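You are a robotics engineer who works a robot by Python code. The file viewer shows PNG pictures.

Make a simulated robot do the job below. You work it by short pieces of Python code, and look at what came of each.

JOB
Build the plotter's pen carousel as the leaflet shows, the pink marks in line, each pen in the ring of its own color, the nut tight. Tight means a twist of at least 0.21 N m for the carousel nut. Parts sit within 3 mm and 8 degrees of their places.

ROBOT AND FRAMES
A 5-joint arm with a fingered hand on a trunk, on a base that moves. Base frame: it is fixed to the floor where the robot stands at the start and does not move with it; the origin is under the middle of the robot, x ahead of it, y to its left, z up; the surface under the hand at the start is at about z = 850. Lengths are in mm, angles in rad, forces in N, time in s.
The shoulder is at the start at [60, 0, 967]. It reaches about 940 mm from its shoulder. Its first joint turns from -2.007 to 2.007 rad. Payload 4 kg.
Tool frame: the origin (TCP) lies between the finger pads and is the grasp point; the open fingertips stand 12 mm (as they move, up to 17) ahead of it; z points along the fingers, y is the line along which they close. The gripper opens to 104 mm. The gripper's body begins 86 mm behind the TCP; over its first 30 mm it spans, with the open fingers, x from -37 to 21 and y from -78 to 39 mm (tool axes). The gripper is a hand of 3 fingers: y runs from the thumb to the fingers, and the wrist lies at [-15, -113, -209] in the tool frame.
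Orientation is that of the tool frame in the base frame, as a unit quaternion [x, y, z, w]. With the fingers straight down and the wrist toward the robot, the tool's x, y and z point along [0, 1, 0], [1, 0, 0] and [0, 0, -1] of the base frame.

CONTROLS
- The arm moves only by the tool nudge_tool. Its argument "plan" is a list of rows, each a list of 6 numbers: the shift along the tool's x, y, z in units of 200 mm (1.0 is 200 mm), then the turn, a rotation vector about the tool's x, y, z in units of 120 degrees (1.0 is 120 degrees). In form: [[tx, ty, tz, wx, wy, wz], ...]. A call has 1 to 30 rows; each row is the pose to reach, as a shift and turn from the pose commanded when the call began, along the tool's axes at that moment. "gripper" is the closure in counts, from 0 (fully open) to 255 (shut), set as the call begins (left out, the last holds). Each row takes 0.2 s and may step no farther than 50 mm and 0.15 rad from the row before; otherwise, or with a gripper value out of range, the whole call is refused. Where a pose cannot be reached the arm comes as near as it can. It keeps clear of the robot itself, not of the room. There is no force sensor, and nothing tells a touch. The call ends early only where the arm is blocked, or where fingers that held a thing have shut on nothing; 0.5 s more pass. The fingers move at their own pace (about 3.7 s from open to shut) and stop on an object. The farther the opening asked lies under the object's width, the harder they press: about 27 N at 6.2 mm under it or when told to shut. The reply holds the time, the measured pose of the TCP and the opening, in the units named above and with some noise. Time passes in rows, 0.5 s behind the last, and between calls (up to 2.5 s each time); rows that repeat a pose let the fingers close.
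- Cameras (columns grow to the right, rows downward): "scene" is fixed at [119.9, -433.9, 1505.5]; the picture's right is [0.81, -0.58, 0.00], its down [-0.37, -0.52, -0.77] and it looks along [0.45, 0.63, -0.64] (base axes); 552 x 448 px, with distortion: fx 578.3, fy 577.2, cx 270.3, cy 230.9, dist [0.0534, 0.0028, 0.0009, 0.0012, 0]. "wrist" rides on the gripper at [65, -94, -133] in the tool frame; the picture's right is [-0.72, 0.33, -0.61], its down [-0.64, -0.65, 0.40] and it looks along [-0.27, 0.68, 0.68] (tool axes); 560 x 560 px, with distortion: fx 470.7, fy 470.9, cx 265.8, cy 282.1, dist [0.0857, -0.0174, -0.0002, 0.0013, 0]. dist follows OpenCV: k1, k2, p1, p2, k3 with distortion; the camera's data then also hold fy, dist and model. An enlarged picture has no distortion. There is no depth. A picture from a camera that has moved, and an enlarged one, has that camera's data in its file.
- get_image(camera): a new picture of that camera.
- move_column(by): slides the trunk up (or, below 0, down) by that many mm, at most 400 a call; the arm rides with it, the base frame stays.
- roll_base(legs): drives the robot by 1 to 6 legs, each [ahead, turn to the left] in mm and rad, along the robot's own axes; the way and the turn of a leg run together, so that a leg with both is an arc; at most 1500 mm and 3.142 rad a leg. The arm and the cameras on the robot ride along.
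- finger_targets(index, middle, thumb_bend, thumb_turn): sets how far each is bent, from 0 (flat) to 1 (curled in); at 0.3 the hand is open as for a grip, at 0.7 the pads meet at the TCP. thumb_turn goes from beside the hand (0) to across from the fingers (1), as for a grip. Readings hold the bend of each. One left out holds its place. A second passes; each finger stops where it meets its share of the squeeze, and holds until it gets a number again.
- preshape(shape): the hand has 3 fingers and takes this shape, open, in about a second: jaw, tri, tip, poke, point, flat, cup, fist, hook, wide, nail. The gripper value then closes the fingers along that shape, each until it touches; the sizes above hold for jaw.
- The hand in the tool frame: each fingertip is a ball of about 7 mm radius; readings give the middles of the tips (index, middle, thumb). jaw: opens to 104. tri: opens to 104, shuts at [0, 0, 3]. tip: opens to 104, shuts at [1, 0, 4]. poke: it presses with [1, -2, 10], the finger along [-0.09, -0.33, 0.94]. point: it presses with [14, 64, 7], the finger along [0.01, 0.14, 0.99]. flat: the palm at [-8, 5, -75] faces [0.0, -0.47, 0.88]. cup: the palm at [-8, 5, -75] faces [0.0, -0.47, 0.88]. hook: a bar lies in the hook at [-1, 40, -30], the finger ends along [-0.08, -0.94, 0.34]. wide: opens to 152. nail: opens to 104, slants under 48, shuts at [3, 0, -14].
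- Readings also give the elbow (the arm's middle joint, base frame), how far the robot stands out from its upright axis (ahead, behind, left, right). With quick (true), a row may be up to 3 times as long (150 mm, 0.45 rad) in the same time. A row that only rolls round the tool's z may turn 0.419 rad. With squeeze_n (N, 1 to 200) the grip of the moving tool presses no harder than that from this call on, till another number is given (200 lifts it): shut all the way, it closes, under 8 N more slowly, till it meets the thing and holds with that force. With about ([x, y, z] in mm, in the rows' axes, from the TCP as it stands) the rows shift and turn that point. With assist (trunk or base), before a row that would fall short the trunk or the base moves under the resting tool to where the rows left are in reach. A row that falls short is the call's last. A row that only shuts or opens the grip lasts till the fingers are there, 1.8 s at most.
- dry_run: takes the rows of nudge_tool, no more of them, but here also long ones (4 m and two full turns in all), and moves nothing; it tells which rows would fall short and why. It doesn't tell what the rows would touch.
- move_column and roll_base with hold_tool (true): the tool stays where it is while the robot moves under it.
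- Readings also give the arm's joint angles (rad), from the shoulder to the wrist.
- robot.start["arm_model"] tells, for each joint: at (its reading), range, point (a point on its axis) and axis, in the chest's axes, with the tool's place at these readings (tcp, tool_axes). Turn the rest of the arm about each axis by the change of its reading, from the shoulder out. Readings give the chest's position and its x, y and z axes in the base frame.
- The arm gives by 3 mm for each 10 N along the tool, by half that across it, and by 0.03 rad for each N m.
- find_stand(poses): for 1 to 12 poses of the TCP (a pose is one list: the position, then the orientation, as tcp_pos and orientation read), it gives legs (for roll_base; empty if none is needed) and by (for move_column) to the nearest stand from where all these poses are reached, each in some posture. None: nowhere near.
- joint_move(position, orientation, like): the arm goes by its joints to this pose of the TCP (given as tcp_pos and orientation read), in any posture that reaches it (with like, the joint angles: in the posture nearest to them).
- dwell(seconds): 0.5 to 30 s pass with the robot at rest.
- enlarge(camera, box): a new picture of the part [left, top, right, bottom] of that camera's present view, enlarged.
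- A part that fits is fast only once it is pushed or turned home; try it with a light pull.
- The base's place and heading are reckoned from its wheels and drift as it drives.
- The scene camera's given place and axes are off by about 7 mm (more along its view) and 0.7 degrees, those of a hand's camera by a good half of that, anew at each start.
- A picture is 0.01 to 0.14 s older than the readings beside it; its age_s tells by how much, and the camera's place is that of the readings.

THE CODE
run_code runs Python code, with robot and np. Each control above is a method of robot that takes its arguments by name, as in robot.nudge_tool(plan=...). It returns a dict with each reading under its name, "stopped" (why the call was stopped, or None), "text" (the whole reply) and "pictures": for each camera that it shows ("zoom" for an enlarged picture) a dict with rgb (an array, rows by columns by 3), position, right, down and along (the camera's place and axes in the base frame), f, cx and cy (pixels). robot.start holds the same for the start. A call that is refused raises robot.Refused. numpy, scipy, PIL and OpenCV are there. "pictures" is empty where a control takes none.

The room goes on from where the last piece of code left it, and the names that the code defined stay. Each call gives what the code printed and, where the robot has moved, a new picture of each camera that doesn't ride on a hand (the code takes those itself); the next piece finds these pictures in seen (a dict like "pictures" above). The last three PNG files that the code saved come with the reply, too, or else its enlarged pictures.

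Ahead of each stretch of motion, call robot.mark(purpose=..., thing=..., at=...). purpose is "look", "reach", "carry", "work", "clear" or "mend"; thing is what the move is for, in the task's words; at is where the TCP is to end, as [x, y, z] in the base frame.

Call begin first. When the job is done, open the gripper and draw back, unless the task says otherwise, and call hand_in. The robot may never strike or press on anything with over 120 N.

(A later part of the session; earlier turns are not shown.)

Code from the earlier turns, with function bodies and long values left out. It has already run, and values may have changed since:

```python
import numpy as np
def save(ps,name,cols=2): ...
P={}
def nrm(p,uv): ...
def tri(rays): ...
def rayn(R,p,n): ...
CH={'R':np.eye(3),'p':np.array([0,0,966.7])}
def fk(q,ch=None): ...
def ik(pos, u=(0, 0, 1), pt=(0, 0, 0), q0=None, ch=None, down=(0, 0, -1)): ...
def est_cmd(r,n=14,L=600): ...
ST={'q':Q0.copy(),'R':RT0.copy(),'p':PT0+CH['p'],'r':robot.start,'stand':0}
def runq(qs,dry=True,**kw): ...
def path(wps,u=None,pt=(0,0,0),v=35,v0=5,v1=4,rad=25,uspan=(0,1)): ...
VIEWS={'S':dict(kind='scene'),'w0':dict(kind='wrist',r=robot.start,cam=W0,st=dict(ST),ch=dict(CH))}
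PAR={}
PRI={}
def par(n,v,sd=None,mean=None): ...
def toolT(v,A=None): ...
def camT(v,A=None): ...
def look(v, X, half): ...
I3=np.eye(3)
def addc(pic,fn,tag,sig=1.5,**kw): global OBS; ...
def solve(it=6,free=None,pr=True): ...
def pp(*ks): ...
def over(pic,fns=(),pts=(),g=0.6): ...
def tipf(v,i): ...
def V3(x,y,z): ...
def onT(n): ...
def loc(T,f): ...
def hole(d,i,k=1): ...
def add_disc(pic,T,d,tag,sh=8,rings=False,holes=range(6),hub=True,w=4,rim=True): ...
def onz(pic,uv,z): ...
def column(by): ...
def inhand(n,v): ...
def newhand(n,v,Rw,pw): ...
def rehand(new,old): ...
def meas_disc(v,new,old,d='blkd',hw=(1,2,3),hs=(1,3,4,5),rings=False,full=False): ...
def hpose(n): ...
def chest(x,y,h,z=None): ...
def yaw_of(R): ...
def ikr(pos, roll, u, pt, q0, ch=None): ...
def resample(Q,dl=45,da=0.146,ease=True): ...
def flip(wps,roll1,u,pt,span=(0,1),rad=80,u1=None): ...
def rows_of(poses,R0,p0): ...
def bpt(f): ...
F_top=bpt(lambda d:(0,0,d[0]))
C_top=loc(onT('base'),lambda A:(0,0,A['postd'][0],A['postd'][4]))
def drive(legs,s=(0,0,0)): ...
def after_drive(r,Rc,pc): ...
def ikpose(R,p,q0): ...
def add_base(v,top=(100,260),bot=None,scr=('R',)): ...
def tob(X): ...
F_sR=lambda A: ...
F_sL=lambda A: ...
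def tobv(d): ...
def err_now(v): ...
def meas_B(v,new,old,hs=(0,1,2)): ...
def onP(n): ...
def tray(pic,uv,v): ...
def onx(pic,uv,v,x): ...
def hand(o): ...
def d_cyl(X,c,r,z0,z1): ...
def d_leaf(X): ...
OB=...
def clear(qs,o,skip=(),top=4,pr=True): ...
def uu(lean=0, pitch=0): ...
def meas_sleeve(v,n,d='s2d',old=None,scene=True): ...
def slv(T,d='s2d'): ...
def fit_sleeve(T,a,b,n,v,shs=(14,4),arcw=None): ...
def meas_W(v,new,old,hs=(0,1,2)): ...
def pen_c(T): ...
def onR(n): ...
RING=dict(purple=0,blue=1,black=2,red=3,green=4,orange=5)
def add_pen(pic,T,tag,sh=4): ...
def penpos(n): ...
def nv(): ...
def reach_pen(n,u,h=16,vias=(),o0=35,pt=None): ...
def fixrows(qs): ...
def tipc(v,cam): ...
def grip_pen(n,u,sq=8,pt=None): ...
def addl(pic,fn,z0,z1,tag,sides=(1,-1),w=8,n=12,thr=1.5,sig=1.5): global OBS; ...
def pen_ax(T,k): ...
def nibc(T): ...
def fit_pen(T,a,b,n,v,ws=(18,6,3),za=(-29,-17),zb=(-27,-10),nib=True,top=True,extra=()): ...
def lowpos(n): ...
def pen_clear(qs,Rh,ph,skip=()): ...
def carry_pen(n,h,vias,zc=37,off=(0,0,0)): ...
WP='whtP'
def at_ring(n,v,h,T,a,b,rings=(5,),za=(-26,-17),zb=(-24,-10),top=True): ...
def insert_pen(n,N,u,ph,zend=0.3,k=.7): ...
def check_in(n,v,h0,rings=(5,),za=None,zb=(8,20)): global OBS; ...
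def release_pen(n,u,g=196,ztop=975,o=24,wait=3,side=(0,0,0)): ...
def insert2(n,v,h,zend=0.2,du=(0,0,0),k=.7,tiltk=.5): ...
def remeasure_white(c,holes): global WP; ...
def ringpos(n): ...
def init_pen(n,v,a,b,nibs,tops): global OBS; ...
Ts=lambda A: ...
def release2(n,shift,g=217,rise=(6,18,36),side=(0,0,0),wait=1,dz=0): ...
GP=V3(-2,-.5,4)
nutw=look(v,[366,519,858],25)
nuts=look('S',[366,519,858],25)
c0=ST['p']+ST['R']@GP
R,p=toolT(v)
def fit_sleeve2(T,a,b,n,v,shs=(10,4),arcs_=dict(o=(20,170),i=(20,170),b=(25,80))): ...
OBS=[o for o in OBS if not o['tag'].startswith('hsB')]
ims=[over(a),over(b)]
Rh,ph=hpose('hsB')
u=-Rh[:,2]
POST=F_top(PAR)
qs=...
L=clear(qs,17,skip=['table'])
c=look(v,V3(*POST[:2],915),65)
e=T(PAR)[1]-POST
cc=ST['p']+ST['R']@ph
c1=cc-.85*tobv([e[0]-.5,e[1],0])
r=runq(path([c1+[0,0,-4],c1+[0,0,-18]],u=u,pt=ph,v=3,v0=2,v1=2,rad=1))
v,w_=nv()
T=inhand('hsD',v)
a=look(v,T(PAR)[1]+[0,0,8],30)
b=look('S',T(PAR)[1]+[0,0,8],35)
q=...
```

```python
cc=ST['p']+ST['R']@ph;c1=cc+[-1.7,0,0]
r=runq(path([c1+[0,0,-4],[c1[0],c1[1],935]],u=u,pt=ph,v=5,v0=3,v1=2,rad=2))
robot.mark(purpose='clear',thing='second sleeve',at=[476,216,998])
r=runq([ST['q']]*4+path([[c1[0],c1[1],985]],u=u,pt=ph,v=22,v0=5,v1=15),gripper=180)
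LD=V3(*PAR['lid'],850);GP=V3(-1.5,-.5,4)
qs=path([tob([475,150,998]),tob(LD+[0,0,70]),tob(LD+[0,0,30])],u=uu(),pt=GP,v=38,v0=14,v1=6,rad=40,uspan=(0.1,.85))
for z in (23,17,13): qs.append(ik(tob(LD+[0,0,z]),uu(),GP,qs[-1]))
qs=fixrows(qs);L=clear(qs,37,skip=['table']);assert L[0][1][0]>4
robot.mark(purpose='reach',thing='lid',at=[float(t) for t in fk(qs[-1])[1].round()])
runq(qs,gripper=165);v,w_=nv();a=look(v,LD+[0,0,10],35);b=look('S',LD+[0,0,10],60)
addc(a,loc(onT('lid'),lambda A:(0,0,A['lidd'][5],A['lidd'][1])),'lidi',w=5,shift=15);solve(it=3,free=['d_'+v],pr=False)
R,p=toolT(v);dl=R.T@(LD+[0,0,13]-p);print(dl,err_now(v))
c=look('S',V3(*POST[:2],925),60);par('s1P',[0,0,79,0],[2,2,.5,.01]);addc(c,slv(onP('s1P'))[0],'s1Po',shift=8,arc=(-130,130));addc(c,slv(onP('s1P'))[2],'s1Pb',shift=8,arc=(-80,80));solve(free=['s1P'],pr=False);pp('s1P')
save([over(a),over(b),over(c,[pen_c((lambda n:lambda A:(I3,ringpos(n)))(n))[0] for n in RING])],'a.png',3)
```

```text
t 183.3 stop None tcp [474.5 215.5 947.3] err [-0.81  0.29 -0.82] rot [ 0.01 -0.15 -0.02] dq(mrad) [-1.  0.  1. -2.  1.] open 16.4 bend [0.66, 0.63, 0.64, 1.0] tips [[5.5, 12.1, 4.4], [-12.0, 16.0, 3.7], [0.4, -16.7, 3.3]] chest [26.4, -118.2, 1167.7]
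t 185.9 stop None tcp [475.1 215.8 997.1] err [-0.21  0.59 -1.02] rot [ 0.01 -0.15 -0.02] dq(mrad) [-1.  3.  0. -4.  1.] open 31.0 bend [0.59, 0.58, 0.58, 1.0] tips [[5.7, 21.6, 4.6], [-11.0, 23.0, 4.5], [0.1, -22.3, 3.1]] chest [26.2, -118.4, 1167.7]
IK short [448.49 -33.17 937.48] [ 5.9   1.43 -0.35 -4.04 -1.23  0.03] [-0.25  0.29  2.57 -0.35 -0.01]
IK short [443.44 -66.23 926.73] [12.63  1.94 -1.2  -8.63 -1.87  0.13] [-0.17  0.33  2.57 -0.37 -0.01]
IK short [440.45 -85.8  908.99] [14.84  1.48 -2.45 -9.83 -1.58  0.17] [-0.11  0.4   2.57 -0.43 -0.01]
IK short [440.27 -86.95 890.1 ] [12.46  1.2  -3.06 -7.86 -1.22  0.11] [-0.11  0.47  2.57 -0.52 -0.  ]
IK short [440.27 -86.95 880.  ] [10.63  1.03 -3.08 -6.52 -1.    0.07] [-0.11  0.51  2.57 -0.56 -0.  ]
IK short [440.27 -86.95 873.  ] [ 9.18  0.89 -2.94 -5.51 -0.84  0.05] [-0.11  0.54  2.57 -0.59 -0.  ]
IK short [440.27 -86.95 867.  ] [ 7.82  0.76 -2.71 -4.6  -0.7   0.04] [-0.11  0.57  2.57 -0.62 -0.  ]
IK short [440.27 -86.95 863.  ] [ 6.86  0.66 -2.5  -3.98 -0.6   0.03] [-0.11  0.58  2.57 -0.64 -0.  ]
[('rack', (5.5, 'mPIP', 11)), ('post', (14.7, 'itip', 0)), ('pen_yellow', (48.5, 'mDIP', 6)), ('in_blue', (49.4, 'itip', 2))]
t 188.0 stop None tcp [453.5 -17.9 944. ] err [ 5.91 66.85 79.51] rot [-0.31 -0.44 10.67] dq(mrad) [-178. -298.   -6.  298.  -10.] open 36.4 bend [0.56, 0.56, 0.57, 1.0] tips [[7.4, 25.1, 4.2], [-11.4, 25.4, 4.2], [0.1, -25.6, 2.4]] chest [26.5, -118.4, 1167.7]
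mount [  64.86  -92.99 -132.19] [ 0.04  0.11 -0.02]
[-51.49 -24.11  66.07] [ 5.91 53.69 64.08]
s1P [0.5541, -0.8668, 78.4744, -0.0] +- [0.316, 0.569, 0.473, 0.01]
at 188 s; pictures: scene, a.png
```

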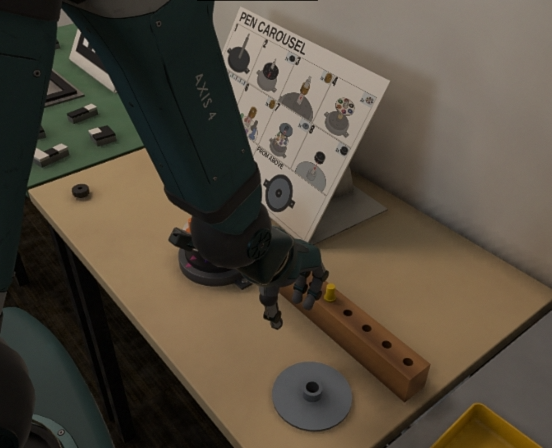

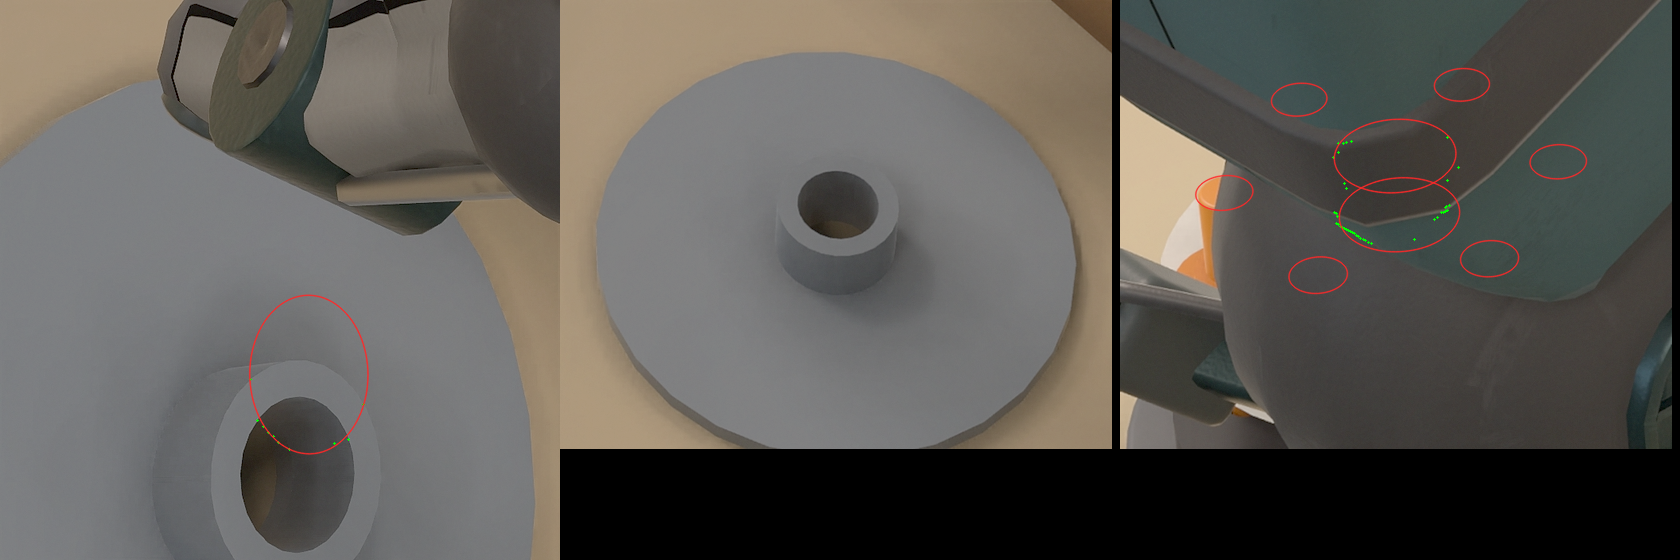

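```python
print(ST['r']['text'])
OBS=[o for o in OBS if not(o['v']==v or o['tag'].startswith('s1P'))];VIEWS.pop(v);PAR.pop('d_'+v)
Rc,pc,e=est_cmd(ST['r'],n=20);ST.update(R=Rc,p=pc,q=ikpose(Rc,pc,ST['q']));print(pc,ST['q'],fk(ST['q'])[1])
for zc in (1250,1280,1310):
    ch=dict(CH,p=V3(*CH['p'][:2],zc))
    print(zc,[ik(tob(X),uu(),GP,ST['q'],ch) for X in (LD+[0,0,13],LD+[0,0,55],V3(452,-20,942),V3(465,90,1000),POST+[0,0,40],V3(366,519,860))])
```

```text
clock: 188.0
tcp_pos: [453.5, -17.9, 944.0]
orientation: [0.615, 0.789, -0.005, 0.001]
opening: 36.4
shape: jaw
bend: [0.56, 0.56, 0.57, 1.0]
fingertips: [[7.4, 25.1, 4.2], [-11.4, 25.4, 4.2], [0.1, -25.6, 2.4]]
joint angles: [-0.288, 0.284, 0.0, 2.56, 0.0, -0.34, -0.012]
elbow: [217.1, -90.9, 1483.7]
out of reach, approached as far as the arm can: row 8 (row 8: joint 3 at its end (1 is at the shoulder); short by 12.0 mm and 0.035 rad)
joints allow a turn about the tool's z of: [0.0, 0.0]
trunk travel left (down, up): [-680.0, 310.0]
robot x, y, heading: [29.1, -121.1, -0.049]
stands out: [488.0, 286.0, 326.0, 326.0]
chest position: [26.5, -118.4, 1167.7]
chest axes: [[0.9987, -0.0511, -0.0001], [0.0511, 0.9987, 0.0], [0.0001, 0.0, 1.0]]
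[456.42 -19.11 945.21] [-0.28  0.28  2.55 -0.33 -0.02] [456.38 -18.93 945.21]
1250 [array([-0.11,  0.91,  2.47, -0.88, -0.  ]), array([-0.11,  0.74,  2.54, -0.79, -0.  ]), array([-0.29,  0.6 ,  2.51, -0.62, -0.  ]), array([-0.53,  0.45,  2.38, -0.34, -0.  ]), array([-0.73,  0.53,  2.12, -0.15, -0.  ]), array([-1.19,  1.25,  1.2 ,  0.05,  0.  ])]
1280 [array([-0.11,  1.02,  2.41, -0.93, -0.  ]), array([-0.11,  0.86,  2.49, -0.86, -0.  ]), array([-0.29,  0.72,  2.48, -0.7 , -0.  ]), array([-0.53,  0.55,  2.37, -0.42, -0.  ]), array([-0.73,  0.61,  2.11, -0.22, -0.  ]), array([-1.19,  1.32,  1.14,  0.03,  0.  ])]
1310 [array([-0.11,  1.12,  2.35, -0.97, -0.  ]), array([-0.11,  0.97,  2.44, -0.92, -0.  ]), array([-0.29,  0.83,  2.43, -0.77, -0.  ]), array([-0.53,  0.65,  2.34, -0.5 , -0.  ]), array([-0.73,  0.69,  2.09, -0.29, -0.  ]), array([-1.19,  1.4 ,  1.07,  0.02,  0.  ])]
at 188 s; pictures: scene
```

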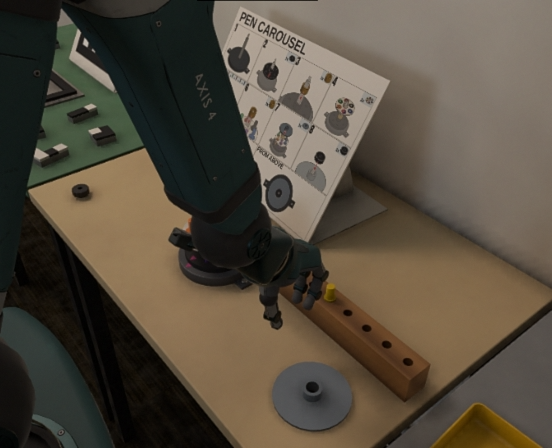

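```python
_ik=ik
def ik(pos,u=(0,0,1),pt=(0,0,0),q0=None,ch=None,down=(0,0,-1)):
    q=_ik(pos,u,pt,q0,ch,down);R,p=fk(q,ch);assert np.linalg.norm(p+R@np.array(pt,float)-pos)<.2,'IK';return q
r=robot.move_column(by=100,hold_tool=True);print(r['text']);ST['r']=r
CH['p']=CH['p']+[0,0,100]
assert abs(r['chest position'][2]-CH['p'][2])<2
Rc,pc,e=est_cmd(r,n=20);ST.update(R=Rc,p=pc,q=ikpose(Rc,pc,ST['q']));print(pc,ST['q'])
qs=path([tob(LD+[0,0,48]),tob(LD+[0,0,30])],u=uu(),pt=GP,v=30,v0=8,v1=6,rad=20,uspan=(0.1,.85))
for z in (23,17,13): qs.append(ik(tob(LD+[0,0,z]),uu(),GP,qs[-1]))
qs=fixrows(qs);L=clear(qs,37,skip=['table']);print(max(q[2] for q in qs));assert L[0][1][0]>4 and max(q[2] for q in qs)<2.545
runq(qs);v,w_=nv();a=look(v,LD+[0,0,10],35);b=look('S',LD+[0,0,10],60)
addc(a,loc(onT('lid'),lambda A:(0,0,A['lidd'][5],A['lidd'][1])),'lidi',w=5,shift=15);solve(it=3,free=['d_'+v],pr=False)
R,p=toolT(v);dl=R.T@(LD+[0,0,13]-p);print(dl,err_now(v))
c=look('S',V3(*POST[:2],925),60)
save([over(a),over(b,tipc(v,'S')),over(c,slv(onP('s1P')))],'a.png',3)
```

```text
clock: 190.0
tcp_pos: [455.1, -17.6, 942.3]
orientation: [0.615, 0.789, -0.006, 0.002]
opening: 36.4
shape: jaw
bend: [0.56, 0.56, 0.57, 1.0]
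fingertips: [[7.4, 25.1, 4.2], [-11.4, 25.4, 4.2], [0.1, -25.6, 2.4]]
joint angles: [-0.288, 0.668, 0.0, 2.491, 0.0, -0.656, -0.014]
elbow: [317.6, -67.0, 1506.4]
trunk travel left (down, up): [-780.0, 210.0]
robot x, y, heading: [29.1, -121.1, -0.049]
stands out: [488.0, 286.0, 326.0, 326.0]
chest position: [26.1, -118.5, 1265.6]
chest axes: [[0.9987, -0.0511, -0.0001], [0.0511, 0.9987, -0.0001], [0.0001, 0.0001, 1.0]]
[453.83 -17.86 943.88] [-0.29  0.67  2.49 -0.66 -0.01]
[('rack', (16.1, 'mPIP', 5)), ('pen_yellow', (48.0, 'mDIP', 0)), ('base', (164.7, 'iDIP', 0)), ('white', (165.3, 'iDIP', 0))]
2.5053254865098844
t 192.1 stop None tcp [441.1 -85.7 866.4] err [ 0.42 -0.28 -0.6 ] rot [ 0.08  0.08 -0.07] dq(mrad) [-1. -8.  3.  8.  3.] open 36.4 bend [0.56, 0.56, 0.57, 1.0] tips [[7.4, 25.1, 4.2], [-11.4, 25.4, 4.2], [0.1, -25.6, 2.4]] chest [26.2, -118.5, 1265.5]
mount [  65.19  -93.76 -133.18] [0.13 0.05 0.03]
[-1.51 -0.77  3.87] [ 0.28  0.02 -0.13]
at 192 s; pictures: scene, a.png
```

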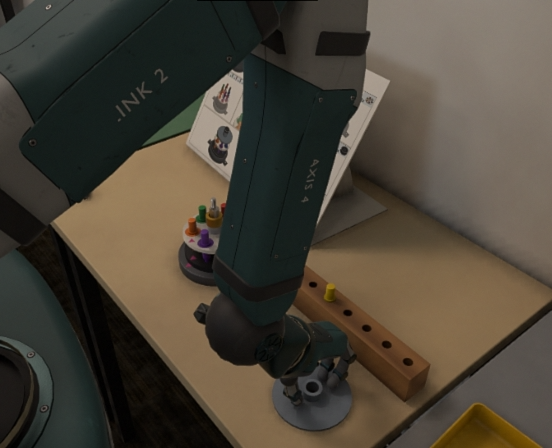

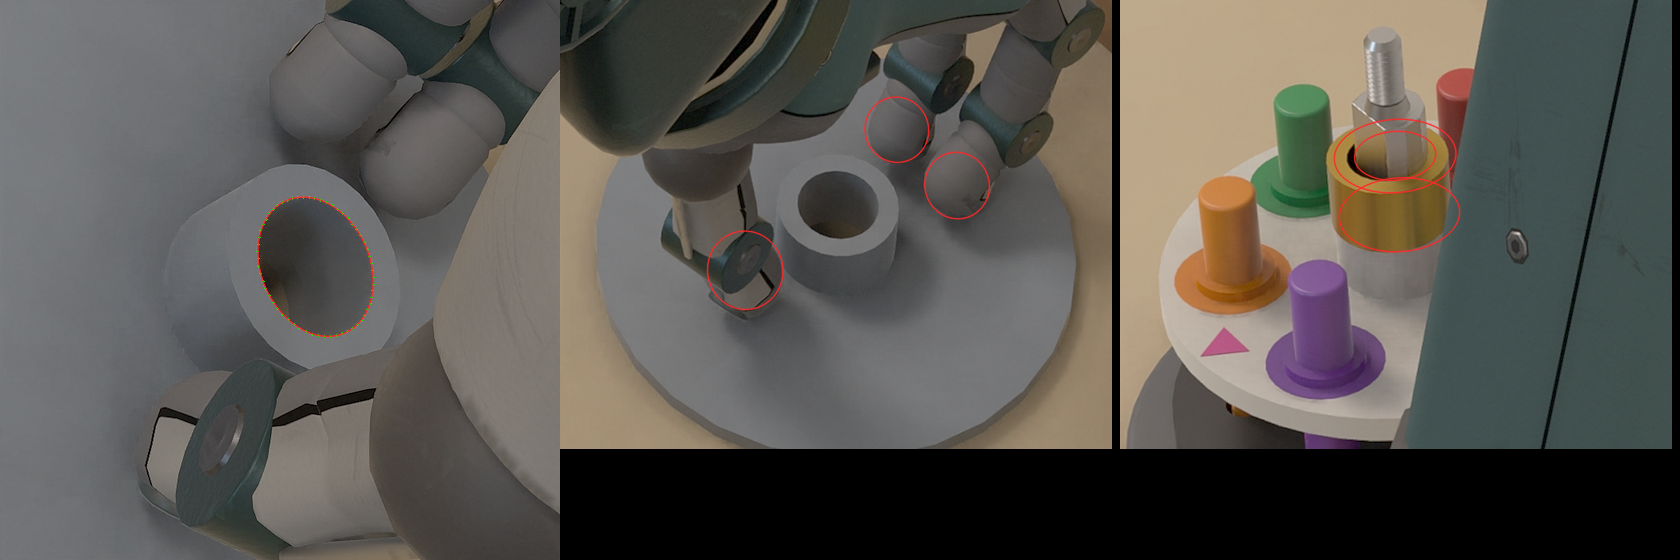

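```python
par('s1P',[-1,0,78.6,0],[2,2,.3,.01]);addc(c,slv(onP('s1P'))[0],'s1Po',shift=6,w=4,arc=(-130,100));addc(c,slv(onP('s1P'))[2],'s1Pb',shift=6,w=4,arc=(-80,60));solve(free=['s1P'],pr=False);pp('s1P')
r=runq([ST['q']]*5,gripper=255,squeeze_n=16)
if r['opening']>22: r=runq([ST['q']]*2)
assert 14<r['opening']<23
robot.mark(purpose='carry',thing='lid',at=[481,212,962])
c0=ST['p']+ST['R']@GP
r=runq(path([c0+[0,0,12],c0+[1,4,28]],u=uu(),pt=GP,v=9,v0=2,v1=9))
v,w_=nv();R,p=toolT(v);newhand('hl',v,I3,LD+[1,4,28]);T=inhand('hl',v)
def lidc(T): return [loc(T,lambda A:(0,0,A['lidd'][5],A['lidd'][1])),loc(T,lambda A:(0,0,A['lidd'][3],A['lidd'][2])),loc(T,lambda A:(0,0,0,A['lidd'][2]))]
def fit_lid(T,n,v):
    X=T(PAR)[1];a=look(v,X+[0,0,5],65);b=look('S',X+[0,0,5],62);fi,ft,fb=lidc(T)
    for sh in (14,3):
        addc(a,fi,n+'i',w=4,shift=sh,arc=(-220,0),n=30,thr=.8);addc(b,fi,n+'i',w=4,shift=sh,arc=(0,180),n=30,thr=.8)
        addc(a,ft,n+'t',w=3+sh,arc=(-125,-80),n=20);addc(b,ft,n+'t',w=3+sh,arc=(95,130),n=15);addc(b,ft,n+'t2',w=3+sh,arc=(-125,-95),n=15)
        if sh<10: addc(a,fb,n+'b',w=4,arc=(-60,60),n=40);addc(b,fb,n+'b',w=4,arc=(-75,75),n=40)
        solve(it=4,free=[n,'d_'+v],pr=False)
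    R,p=T(PAR);Rh,ph=hpose(n);print('part',p,'axis',np.degrees(R[:2,2]),'ph',ph,'u',-Rh[:,2],'err',err_now(v));return a,b
a,b=fit_lid(T,'hl',v);save([over(a),over(b),over(c)],'a.png',3)
```

```text
s1P [-0.9915, -0.1809, 78.5942, 0.0] +- [0.215, 0.353, 0.294, 0.01]
t 194.3 stop None tcp [441.2 -85.9 866.7] err [ 0.52 -0.48 -0.3 ] rot [ 0.08  0.08 -0.07] dq(mrad) [-1. -8.  4.  8.  2.] open 18.8 bend [0.64, 0.64, 0.62, 1.0] tips [[5.2, 16.0, 4.4], [-11.8, 15.5, 3.8], [0.3, -17.5, 3.3]] chest [26.1, -118.5, 1265.5]
t 195.5 stop None tcp [442.7 -81.3 895.3] err [1.03 0.12 0.3 ] rot [ 0.08  0.08 -0.14] dq(mrad) [-0. -5.  1.  5.  3.] open 18.8 bend [0.64, 0.64, 0.62, 1.0] tips [[5.2, 16.0, 4.4], [-11.8, 15.5, 3.8], [0.1, -16.9, 1.8]] chest [26.0, -118.5, 1265.5]
mount [  65.27  -92.46 -131.98] [0.1  0.06 0.08]
part [440.43 -86.16 877.13] axis [ 1.18 -0.44] ph [-1.99  0.87 17.45] u [ 0.01 -0.02  1.  ] err [ 0.47  0.07 -0.42]
at 195 s; pictures: scene, a.png
```

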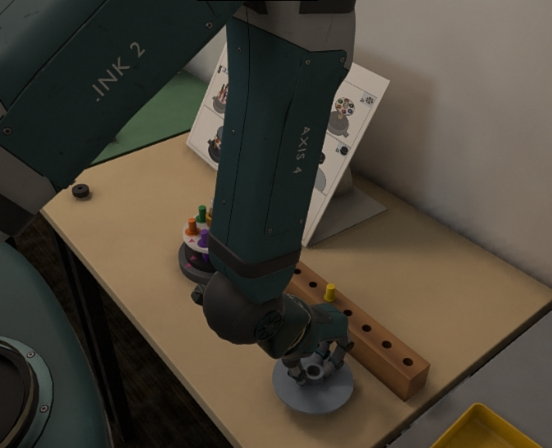

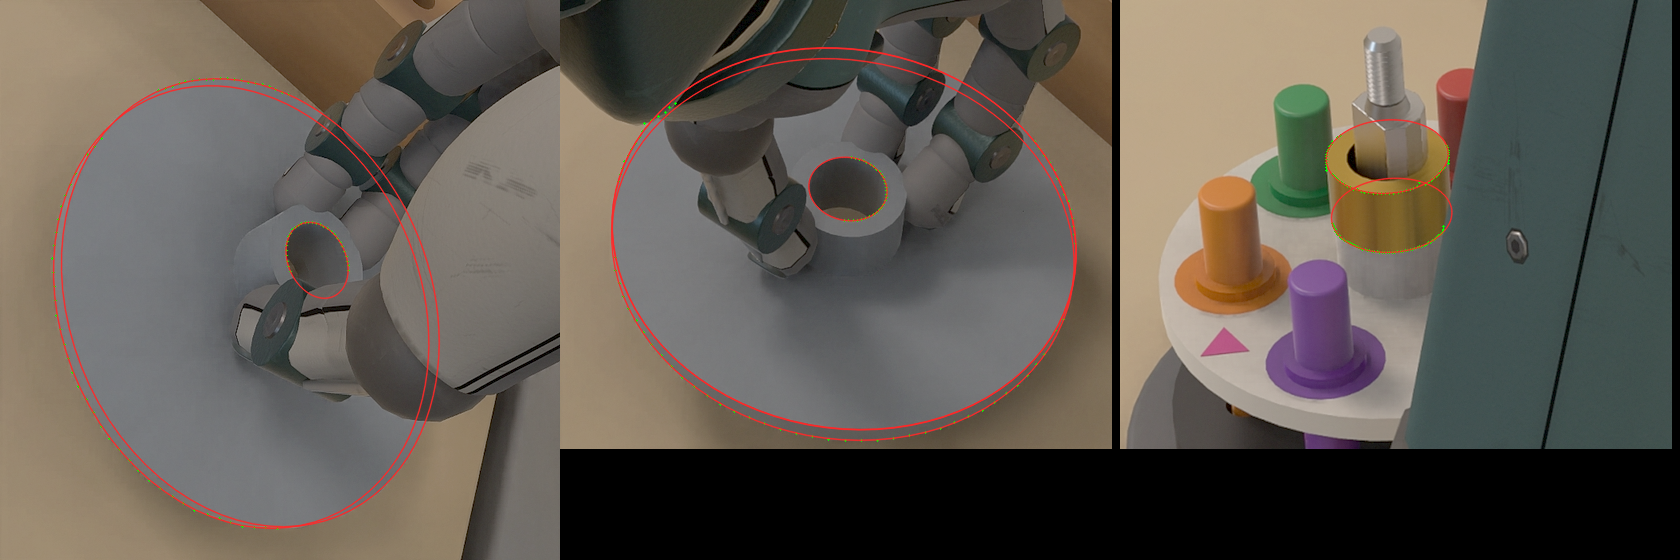

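```python
Rh,ph=hpose('hl');u=-Rh[:,2];G=POST+[.2,0,0]
qs=path([tob([462,105,992]),tob(G+[0,0,26]),tob(G+[0,0,6])],u=u,pt=ph,v=34,v0=10,v1=5,rad=35,uspan=(0.1,.8))
for z in (1,-4,-7): qs.append(ik(tob(G+[0,0,z]),u,ph,qs[-1]))
print(max(q[2] for q in qs),[(fk(q)[1]+fk(q)[0]@ph).round().tolist() for q in qs]);assert max(q[2] for q in qs)<2.54
runq(fixrows(qs));v,w_=nv();rehand('hl2','hl');T=inhand('hl2',v)
c=look(v,V3(*POST[:2],910),75);add_disc(c,onP(WP),'whtd',WP,8,holes=(5,),hub=False,rim=False,rings=True);solve(it=3,free=['d_'+v],pr=False)
a,b=fit_lid(T,'hl2',v);print(T(PAR)[1]-POST);save([over(a),over(b),over(c)],'a.png',3)
```

```text
2.4976576763794087 [[444.0, -72.0, 885.0], [446.0, -52.0, 896.0], [449.0, -26.0, 912.0], [452.0, 1.0, 928.0], [455.0, 28.0, 944.0], [458.0, 56.0, 961.0], [461.0, 83.0, 977.0], [465.0, 112.0, 989.0], [470.0, 143.0, 995.0], [475.0, 175.0, 998.0], [479.0, 201.0, 1001.0], [481.0, 212.0, 991.0], [481.0, 212.0, 982.0], [481.0, 212.0, 977.0], [481.0, 212.0, 972.0], [481.0, 212.0, 969.0]]
t 198.9 stop None tcp [479.5 214.  985.4] err [ 0.8   1.22 -0.78] rot [ 0.15 -0.02  0.05] dq(mrad) [-1. -4. -1.  2.  0.] open 18.9 bend [0.64, 0.63, 0.62, 1.0] tips [[6.1, 15.1, 3.8], [-10.4, 16.4, 4.4], [-1.2, -17.1, 1.8]] chest [26.2, -118.3, 1265.5]
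mount [  63.89  -95.46 -132.85] [ 0.12 -0.11  0.07]
part [479.53 208.61 969.47] axis [ 0.98 -0.32] ph [-2.33  0.49 17.17] u [ 0.02 -0.03  1.  ] err [0.41 0.23 0.43]
[ 0.54 -0.26 -6.3 ]
at 199 s; pictures: scene, a.png
```

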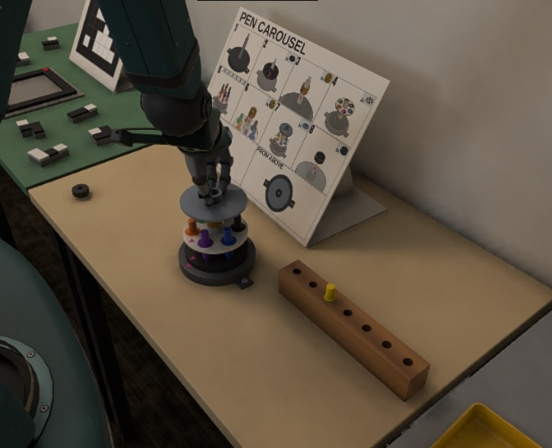

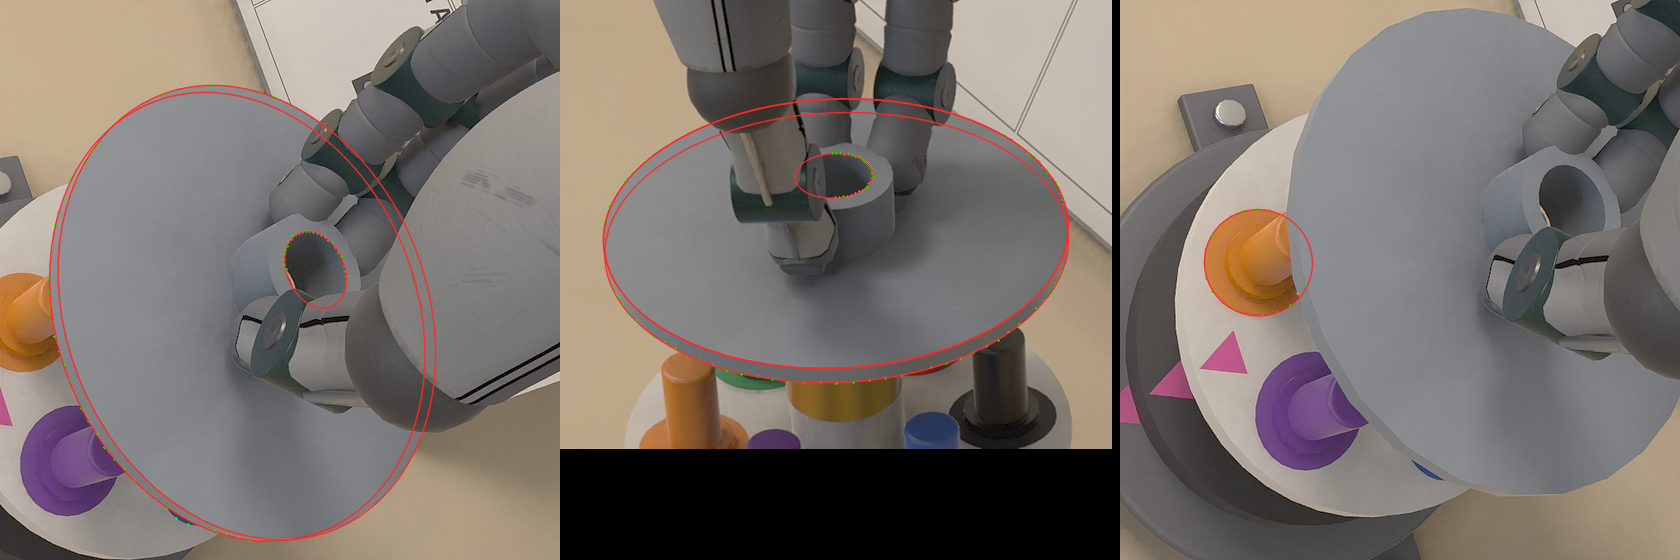

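```python
Rh,ph=hpose('hl2');u=-Rh[:,2]
cc=ST['p']+ST['R']@ph;c1=cc+[-.2,.2,0]
r=runq(path([c1+[0,0,-4],[c1[0],c1[1],944.6]],u=u,pt=ph,v=3,v0=2,v1=1.5,rad=1,uspan=(0,.3)))
v,w_=nv();rehand('hl3','hl2');T=inhand('hl3',v)
a,b=fit_lid(T,'hl3',v);print(T(PAR)[1]-POST);save([over(a,[C_top]),over(b)],'a.png')
```

```text
t 201.1 stop None tcp [478.7 214.4 962. ] err [0.54 1.4  0.31] rot [-0.16  0.37 -0.19] dq(mrad) [-1. -5. -4. 15.  6.] open 18.9 bend [0.64, 0.64, 0.62, 1.0] tips [[5.5, 15.1, 2.4], [-11.2, 15.3, 3.5], [-0.2, -16.5, 2.3]] chest [26.1, -118.4, 1265.5]
mount [  64.51  -94.16 -131.71] [-0.04  0.2   0.11]
part [478.82 209.99 944.72] axis [ 0.27 -1.27] ph [-2.05  0.57 17.28] u [ 0.04 -0.01  1.  ] err [0.12 1.18 0.25]
[ -0.18   1.12 -31.04]
at 201 s; pictures: scene, a.png
```

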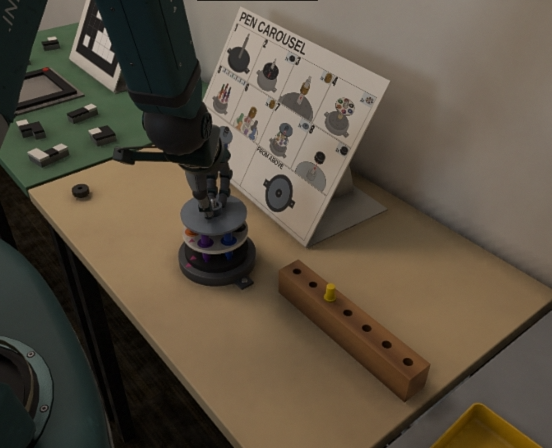

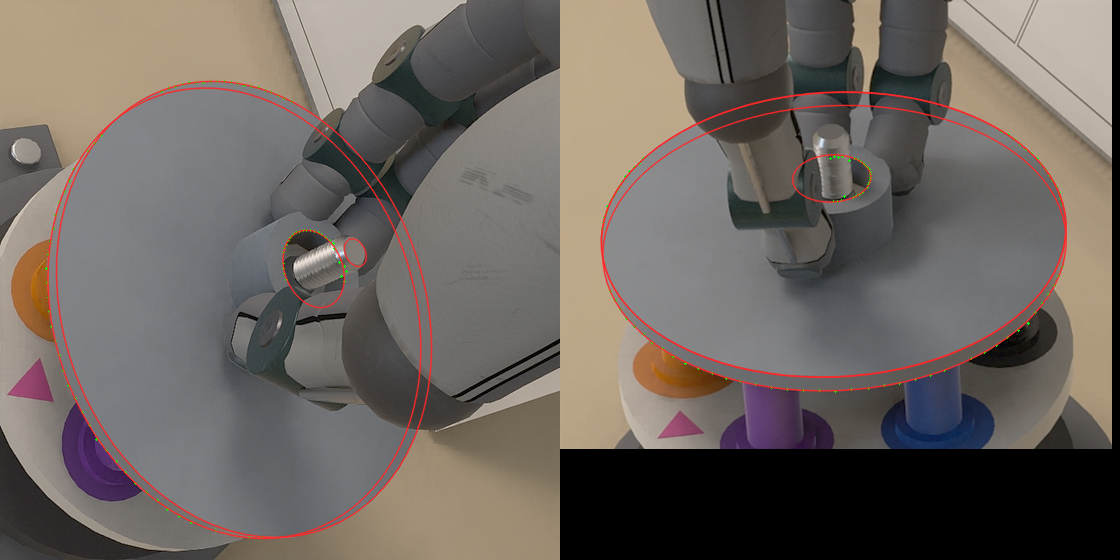

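```python
Xn,e=tri([rayn(*camT('S'),nrm(P['nut'],(263,203))[0]),rayn(*camT(nutw['v']),nrm(nutw,(340,92))[0])]);print(Xn,e)
par('nut',Xn[:2],10);par('nutd',[Xn[2]-PAR['zt'][0],4.2,15.3,5,11],[2,1,2,3,3])
def nutc(T): return [loc(T,lambda A:(0,0,A['nutd'][0],A['nutd'][1])),loc(T,lambda A:(0,0,A['nutd'][0]-.3,A['nutd'][2])),loc(T,lambda A:(0,0,A['nutd'][3],A['nutd'][2])),loc(T,lambda A:(0,0,0,A['nutd'][4]))]
for w0_ in (12,7):
    for pic in (P['nut'],nutw):
        f=nutc(onT('nut'));addc(pic,f[0],'nuth',w=4,shift=4,n=30);addc(pic,f[1],'nutt',w=w0_,arc=(95,265));addc(pic,f[2],'nutb',w=w0_,arc=(-85,85));addc(pic,f[3],'nutc',w=w0_,arc=(-45,35),n=20)
    solve(free=['nut','nutd'],pr=False)
pp('nut','nutd')
print([np.hypot(*(onz(nutw,(u_,v_-560),850+PAR['nutd'][3])[:2]-PAR['nut'])) for u_,v_ in [(112,643),(126,680),(125,704),(160,760),(185,797),(240,840),(277,873),(345,897),(370,890),(398,894)]])
save([over(P['nut'],g=.45),over(nutw,g=.45)],'a.png')
```

```text
[367.   518.39 865.85] [np.float64(0.15782750207957488), np.float64(0.15782750207951088)]
nut [367.0608, 518.4287] +- [0.167, 0.369]
nutd [15.9225, 4.391, 15.6269, 4.9358, 10.0389] +- [0.215, 0.043, 0.061, 0.241, 0.366]
[np.float64(16.06517275105297), np.float64(15.051428219394078), np.float64(16.11821945830492), np.float64(15.887012455179207), np.float64(16.594766847733805), np.float64(15.794814004203348), np.float64(16.853985891922928), np.float64(16.351532014551733), np.float64(15.304959380649736), np.float64(16.234051542872745)]
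at 201 s; pictures: a.png
```

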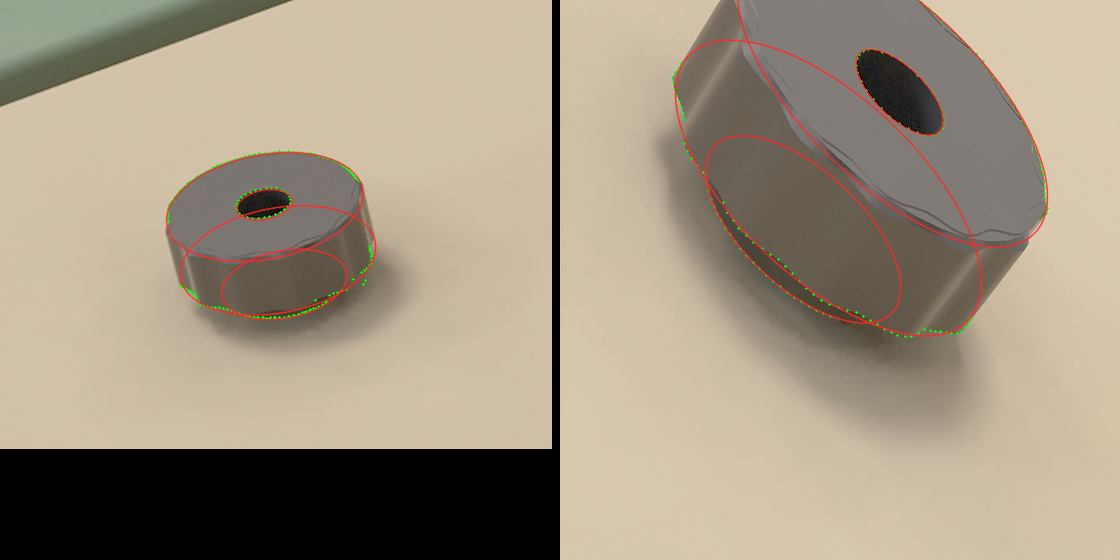

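```python
robot.mark(purpose='clear',thing='lid',at=[478,213,996])
cc=ST['p']+ST['R']@ph
r=runq([ST['q']]*4+path([[cc[0],cc[1],980]],u=u,pt=ph,v=18,v0=5,v1=14),gripper=142)
OB['lid']=lambda X:np.minimum(d_cyl(X,POST,52,944,948.7),d_cyl(X,POST,13,944,962.7))
NT=V3(*PAR['nut'],850);GN=V3(-1.3,-.5,3.8);UN=uu(8,1)
qs=path([tob([465,255,996]),tob(NT+[0,0,75]),tob(NT+[0,0,28])],u=UN,pt=GN,v=38,v0=14,v1=6,rad=40,uspan=(0.1,.85))
for z in (21,15,10.7): qs.append(ik(tob(NT+[0,.5,z]),UN,GN,qs[-1]))
qs=fixrows(qs);L=clear(qs,46,skip=['table']);assert L[0][1][0]>4
robot.mark(purpose='reach',thing='carousel nut',at=[float(t) for t in fk(qs[-1])[1].round()])
runq(qs);v,w_=nv();a=look(v,NT+[0,0,10],35);b=look('S',NT+[0,0,10],45)
addc(a,nutc(onT('nut'))[0],'nuth',w=5,shift=20);solve(it=3,free=['d_'+v],pr=False)
R,p=toolT(v);dl=R.T@(NT+[0,0,10.7]-p);print(dl,err_now(v),[tipf(v,i)(PAR)[2]-PAR['zt'][0] for i in range(3)])
c=look('S',V3(*POST[:2],925),75);par('lidP',[0,1,94.8,0],[2,2,2,.01])
for f,arc,tg in zip(lidc(onP('lidP')),[(-120,120),(100,260),(-80,80)],'itb'): addc(c,f,'lidP'+tg,w=4,shift=3,arc=arc)
solve(free=['lidP'],pr=False);pp('lidP')
save([over(a,nutc(onT('nut'))),over(b,tipc(v,'S')),over(c)],'a.png',3)
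```

```text
t 203.7 stop None tcp [476.9 211.8 997.3] err [-1.26 -1.2   0.21] rot [-0.06  0.32 -0.18] dq(mrad) [-2. -5. -1. 11.  6.] open 46.6 bend [0.53, 0.52, 0.52, 1.0] tips [[6.6, 29.3, 3.1], [-10.3, 30.3, 4.1], [-1.1, -31.6, 3.2]] chest [26.0, -118.5, 1265.5]
[('post', (23.4, 'ttip', 0)), ('lid', (27.5, 'ttip', 0)), ('in_orange', (48.6, 'ttip', 1)), ('in_purple', (49.6, 'ttip', 0))]
t 207.3 stop None tcp [366.9 523.1 863.8] err [ 0.68  0.64 -0.49] rot [-0.12  0.05 -0.11] dq(mrad) [-0. -1. -3.  5.  1.] open 46.6 bend [0.53, 0.52, 0.52, 1.0] tips [[6.6, 29.3, 3.1], [-10.3, 30.3, 4.1], [-0.4, -32.1, 2.4]] chest [26.2, -118.2, 1265.5]
mount [  63.91  -94.25 -131.79] [-0.03  0.14  0.06]
[-1.13 -2.07  3.53] [ 0.59  0.98 -0.21] [np.float64(11.131288288454243), np.float64(12.038323782576299), np.float64(11.509760666244006)]
lidP [0.0513, -0.0144, 94.5011, 0.0] +- [0.478, 0.856, 0.735, 0.01]
at 207 s; pictures: scene, a.png
```

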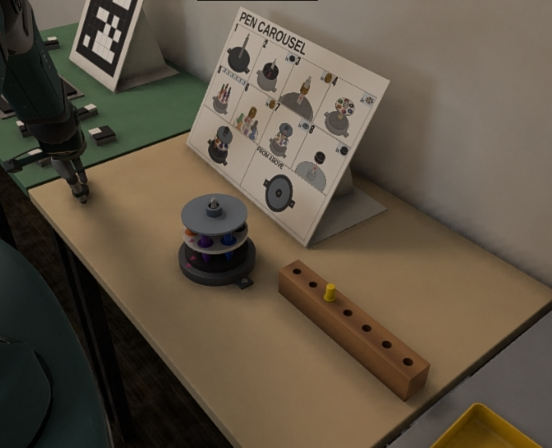

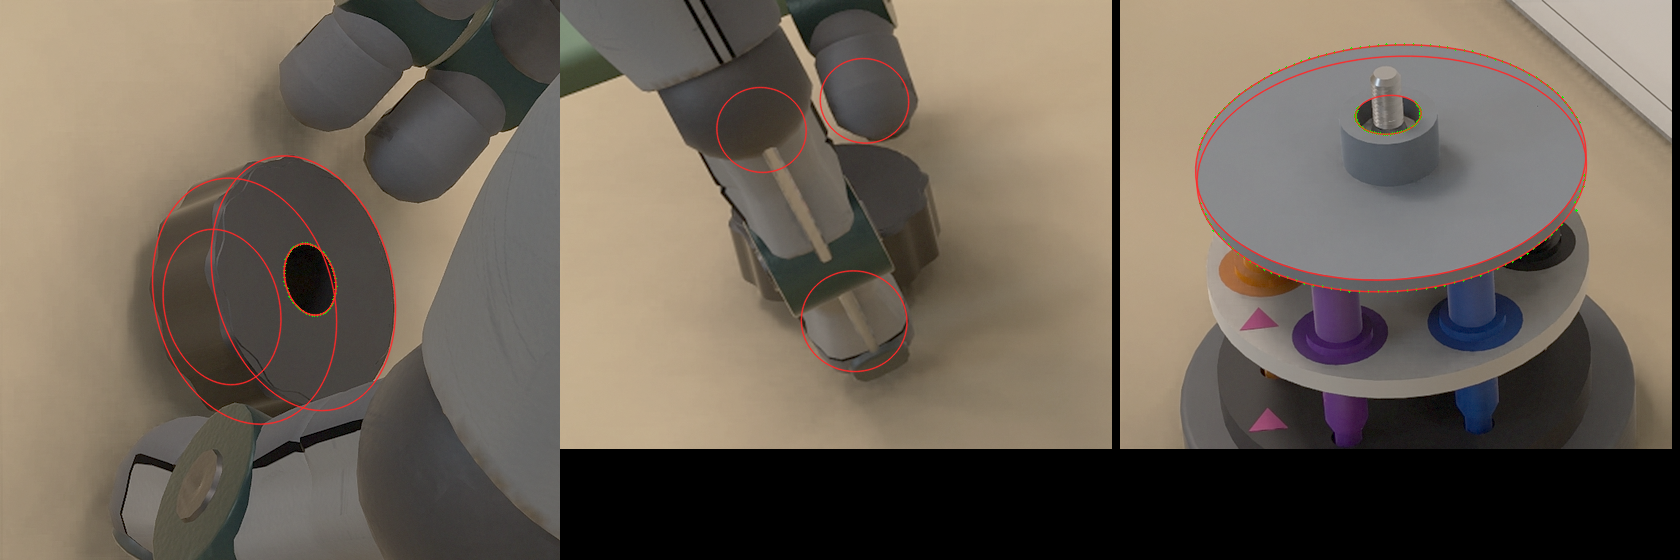

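```python
q=ik(ST['p']+ST['R']@GN+[0,0,-.6],UN,GN,ST['q'])
r=runq([q]*6,gripper=255,squeeze_n=10)
if r['opening']>29: r=runq([ST['q']]*2)
assert 20<r['opening']<31
robot.mark(purpose='carry',thing='carousel nut',at=[481,212,990])
c0=ST['p']+ST['R']@GN
r=runq(path([c0+[0,0,12],c0+[2,-5,26]],u=UN,pt=GN,v=9,v0=2,v1=9))
v,w_=nv();newhand('hn',v,I3,NT+[2,-5,26]);T=inhand('hn',v)
def fit_nut(T,n,v,sarc=True):
    X=T(PAR)[1];a=look(v,X+[0,0,8],32);b=look('S',X+[0,0,5],35);f=nutc(T)
    for sh in (20,4):
        addc(a,f[0],n+'h',w=4,shift=sh,n=30,arc=(-220,30));addc(a,f[1],n+'t',w=7,shift=sh,arc=(-200,-95),n=30)
        if sh<10:
            addc(a,f[2],n+'b',w=8,arc=(-85,0),n=30)
            if sarc: addc(b,f[1],n+'t',w=7,shift=6,arc=(60,150),n=30);addc(b,f[2],n+'b',w=7,shift=6,arc=(10,85),n=30);addc(b,f[0],n+'h',w=4,shift=8,n=20,arc=(0,180))
        solve(it=4,free=[n,'d_'+v],pr=False)
    R,p=T(PAR);Rh,ph=hpose(n);print('nut-post',p-POST,'axis',np.degrees(R[:2,2]),'ph',ph,'u',-Rh[:,2],'err',err_now(v));return a,b
PRI['hn']=(PAR['hn'].copy(),np.array([.03]*3+[3,3,1.]))
a,b=fit_nut(T,'hn',v,sarc=False);save([over(a),over(b,nutc(T))],'a.png')
```

```text
t 209.6 stop None tcp [366.  522.8 862.6] err [-0.22  0.34 -1.09] rot [-0.    0.03 -0.1 ] dq(mrad) [-0. -2. -1.  1.  2.] open 22.3 bend [0.61, 0.62, 0.61, 1.0] tips [[5.9, 16.9, 4.0], [-10.9, 17.9, 3.8], [-1.0, -21.1, 3.1]] chest [26.1, -118.3, 1265.5]
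t 210.8 stop None tcp [368.8 517.8 890.6] err [0.58 0.33 0.91] rot [-0.   -0.08 -0.01] dq(mrad) [-1. -4.  1.  1. -3.] open 21.5 bend [0.61, 0.62, 0.61, 1.0] tips [[7.1, 18.4, 4.2], [-10.5, 17.5, 2.7], [-0.3, -20.1, 2.4]] chest [26.0, -118.3, 1265.5]
mount [  63.92  -93.79 -132.16] [ 0.03  0.03 -0.  ]
nut-post [-108.6   306.81  -99.38] axis [-0.59  0.84] ph [-0.01  1.03 14.3 ] u [ 0.13 -0.03  0.99] err [0.73 0.15 0.84]
at 211 s; pictures: scene, a.png
```

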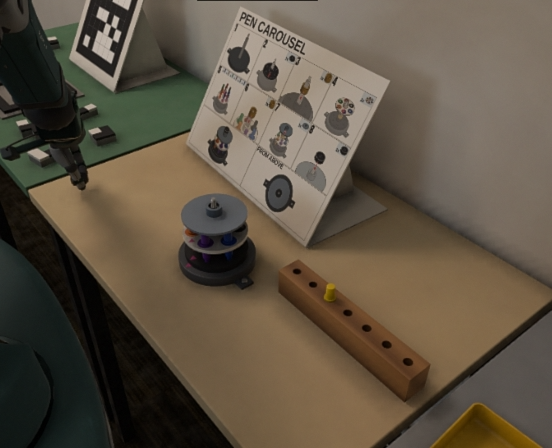

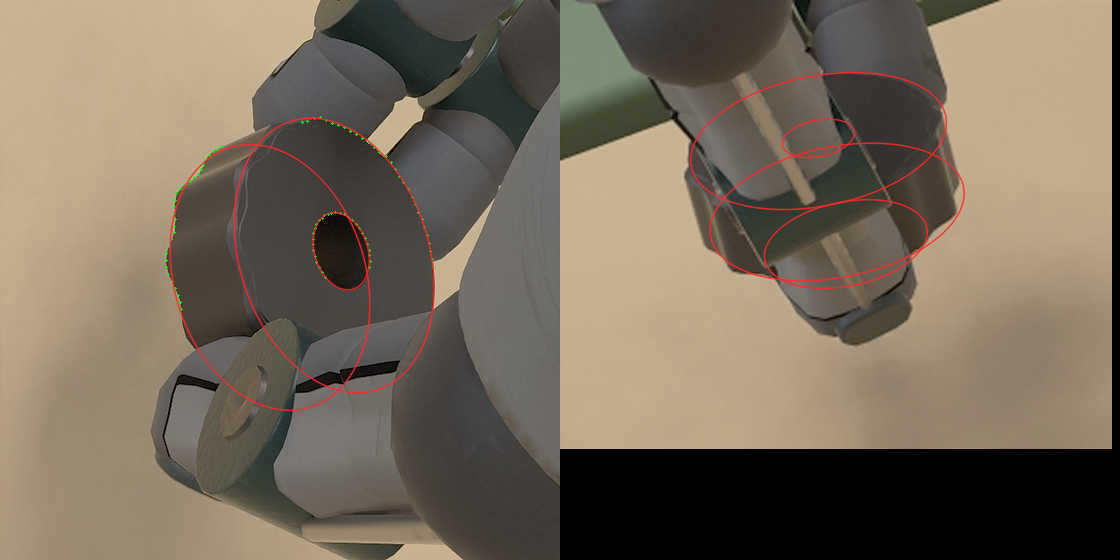

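```python
Rh,ph=hpose('hn');u=-Rh[:,2];G=POST.copy()
qs=path([tob([420,380,975]),tob(G+[0,0,28]),tob(G+[0,0,8])],u=u,pt=ph,v=36,v0=10,v1=4,rad=35,uspan=(0.1,.8))
for z in (4.5,3): qs.append(ik(tob(G+[0,0,z]),u,ph,qs[-1]))
clear(qs,22,skip=['table'])
runq(fixrows(qs));v,w_=nv();rehand('hn2','hn');T=inhand('hn2',v)
def loc_lid(v):
    c=look(v,V3(*POST[:2],940),70);f=lidc(onP('lidP'))
    addc(c,f[1],'lidPt',w=4,shift=6,arc=(-150,-90),n=30);addc(c,f[2],'lidPb',w=4,shift=6,arc=(-70,70));addc(c,f[1],'lidPt2',w=4,shift=6,arc=(90,125),n=20)
    solve(it=3,free=['d_'+v],pr=False);return c
c=loc_lid(v)
a,b=fit_nut(T,'hn2',v);save([over(a),over(b,nutc(T)[3:]+[C_top]),over(c,[loc(onP(WP),hole('whtd',5,6))],[F_sL(PAR)])],'a.png',3)
```

```text
[('post', (12.2, 'itip', 14)), ('lid', (19.7, 'itip', 14)), ('in_purple', (45.1, 'ttip', 14)), ('in_green', (46.1, 'itip', 14))]
t 214.0 stop None tcp [479.  211.7 992.4] err [ 0.56 -0.31 -0.51] rot [-0.17  0.26 -0.11] dq(mrad) [-1. -5.  3.  7. -0.] open 22.1 bend [0.61, 0.62, 0.6, 1.0] tips [[7.1, 18.4, 4.2], [-10.5, 17.5, 2.7], [1.9, -20.8, 2.7]] chest [26.1, -118.4, 1265.5]
mount [  64.21  -95.45 -133.04] [-0.1  -0.05 -0.23]
nut-post [-2.1  -1.4   3.85] axis [0.58 1.13] ph [ 0.82 -0.11 13.24] u [ 0.12 -0.05  0.99] err [-0.57 -1.13 -0.07]
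at 214 s; pictures: scene, a.png
```

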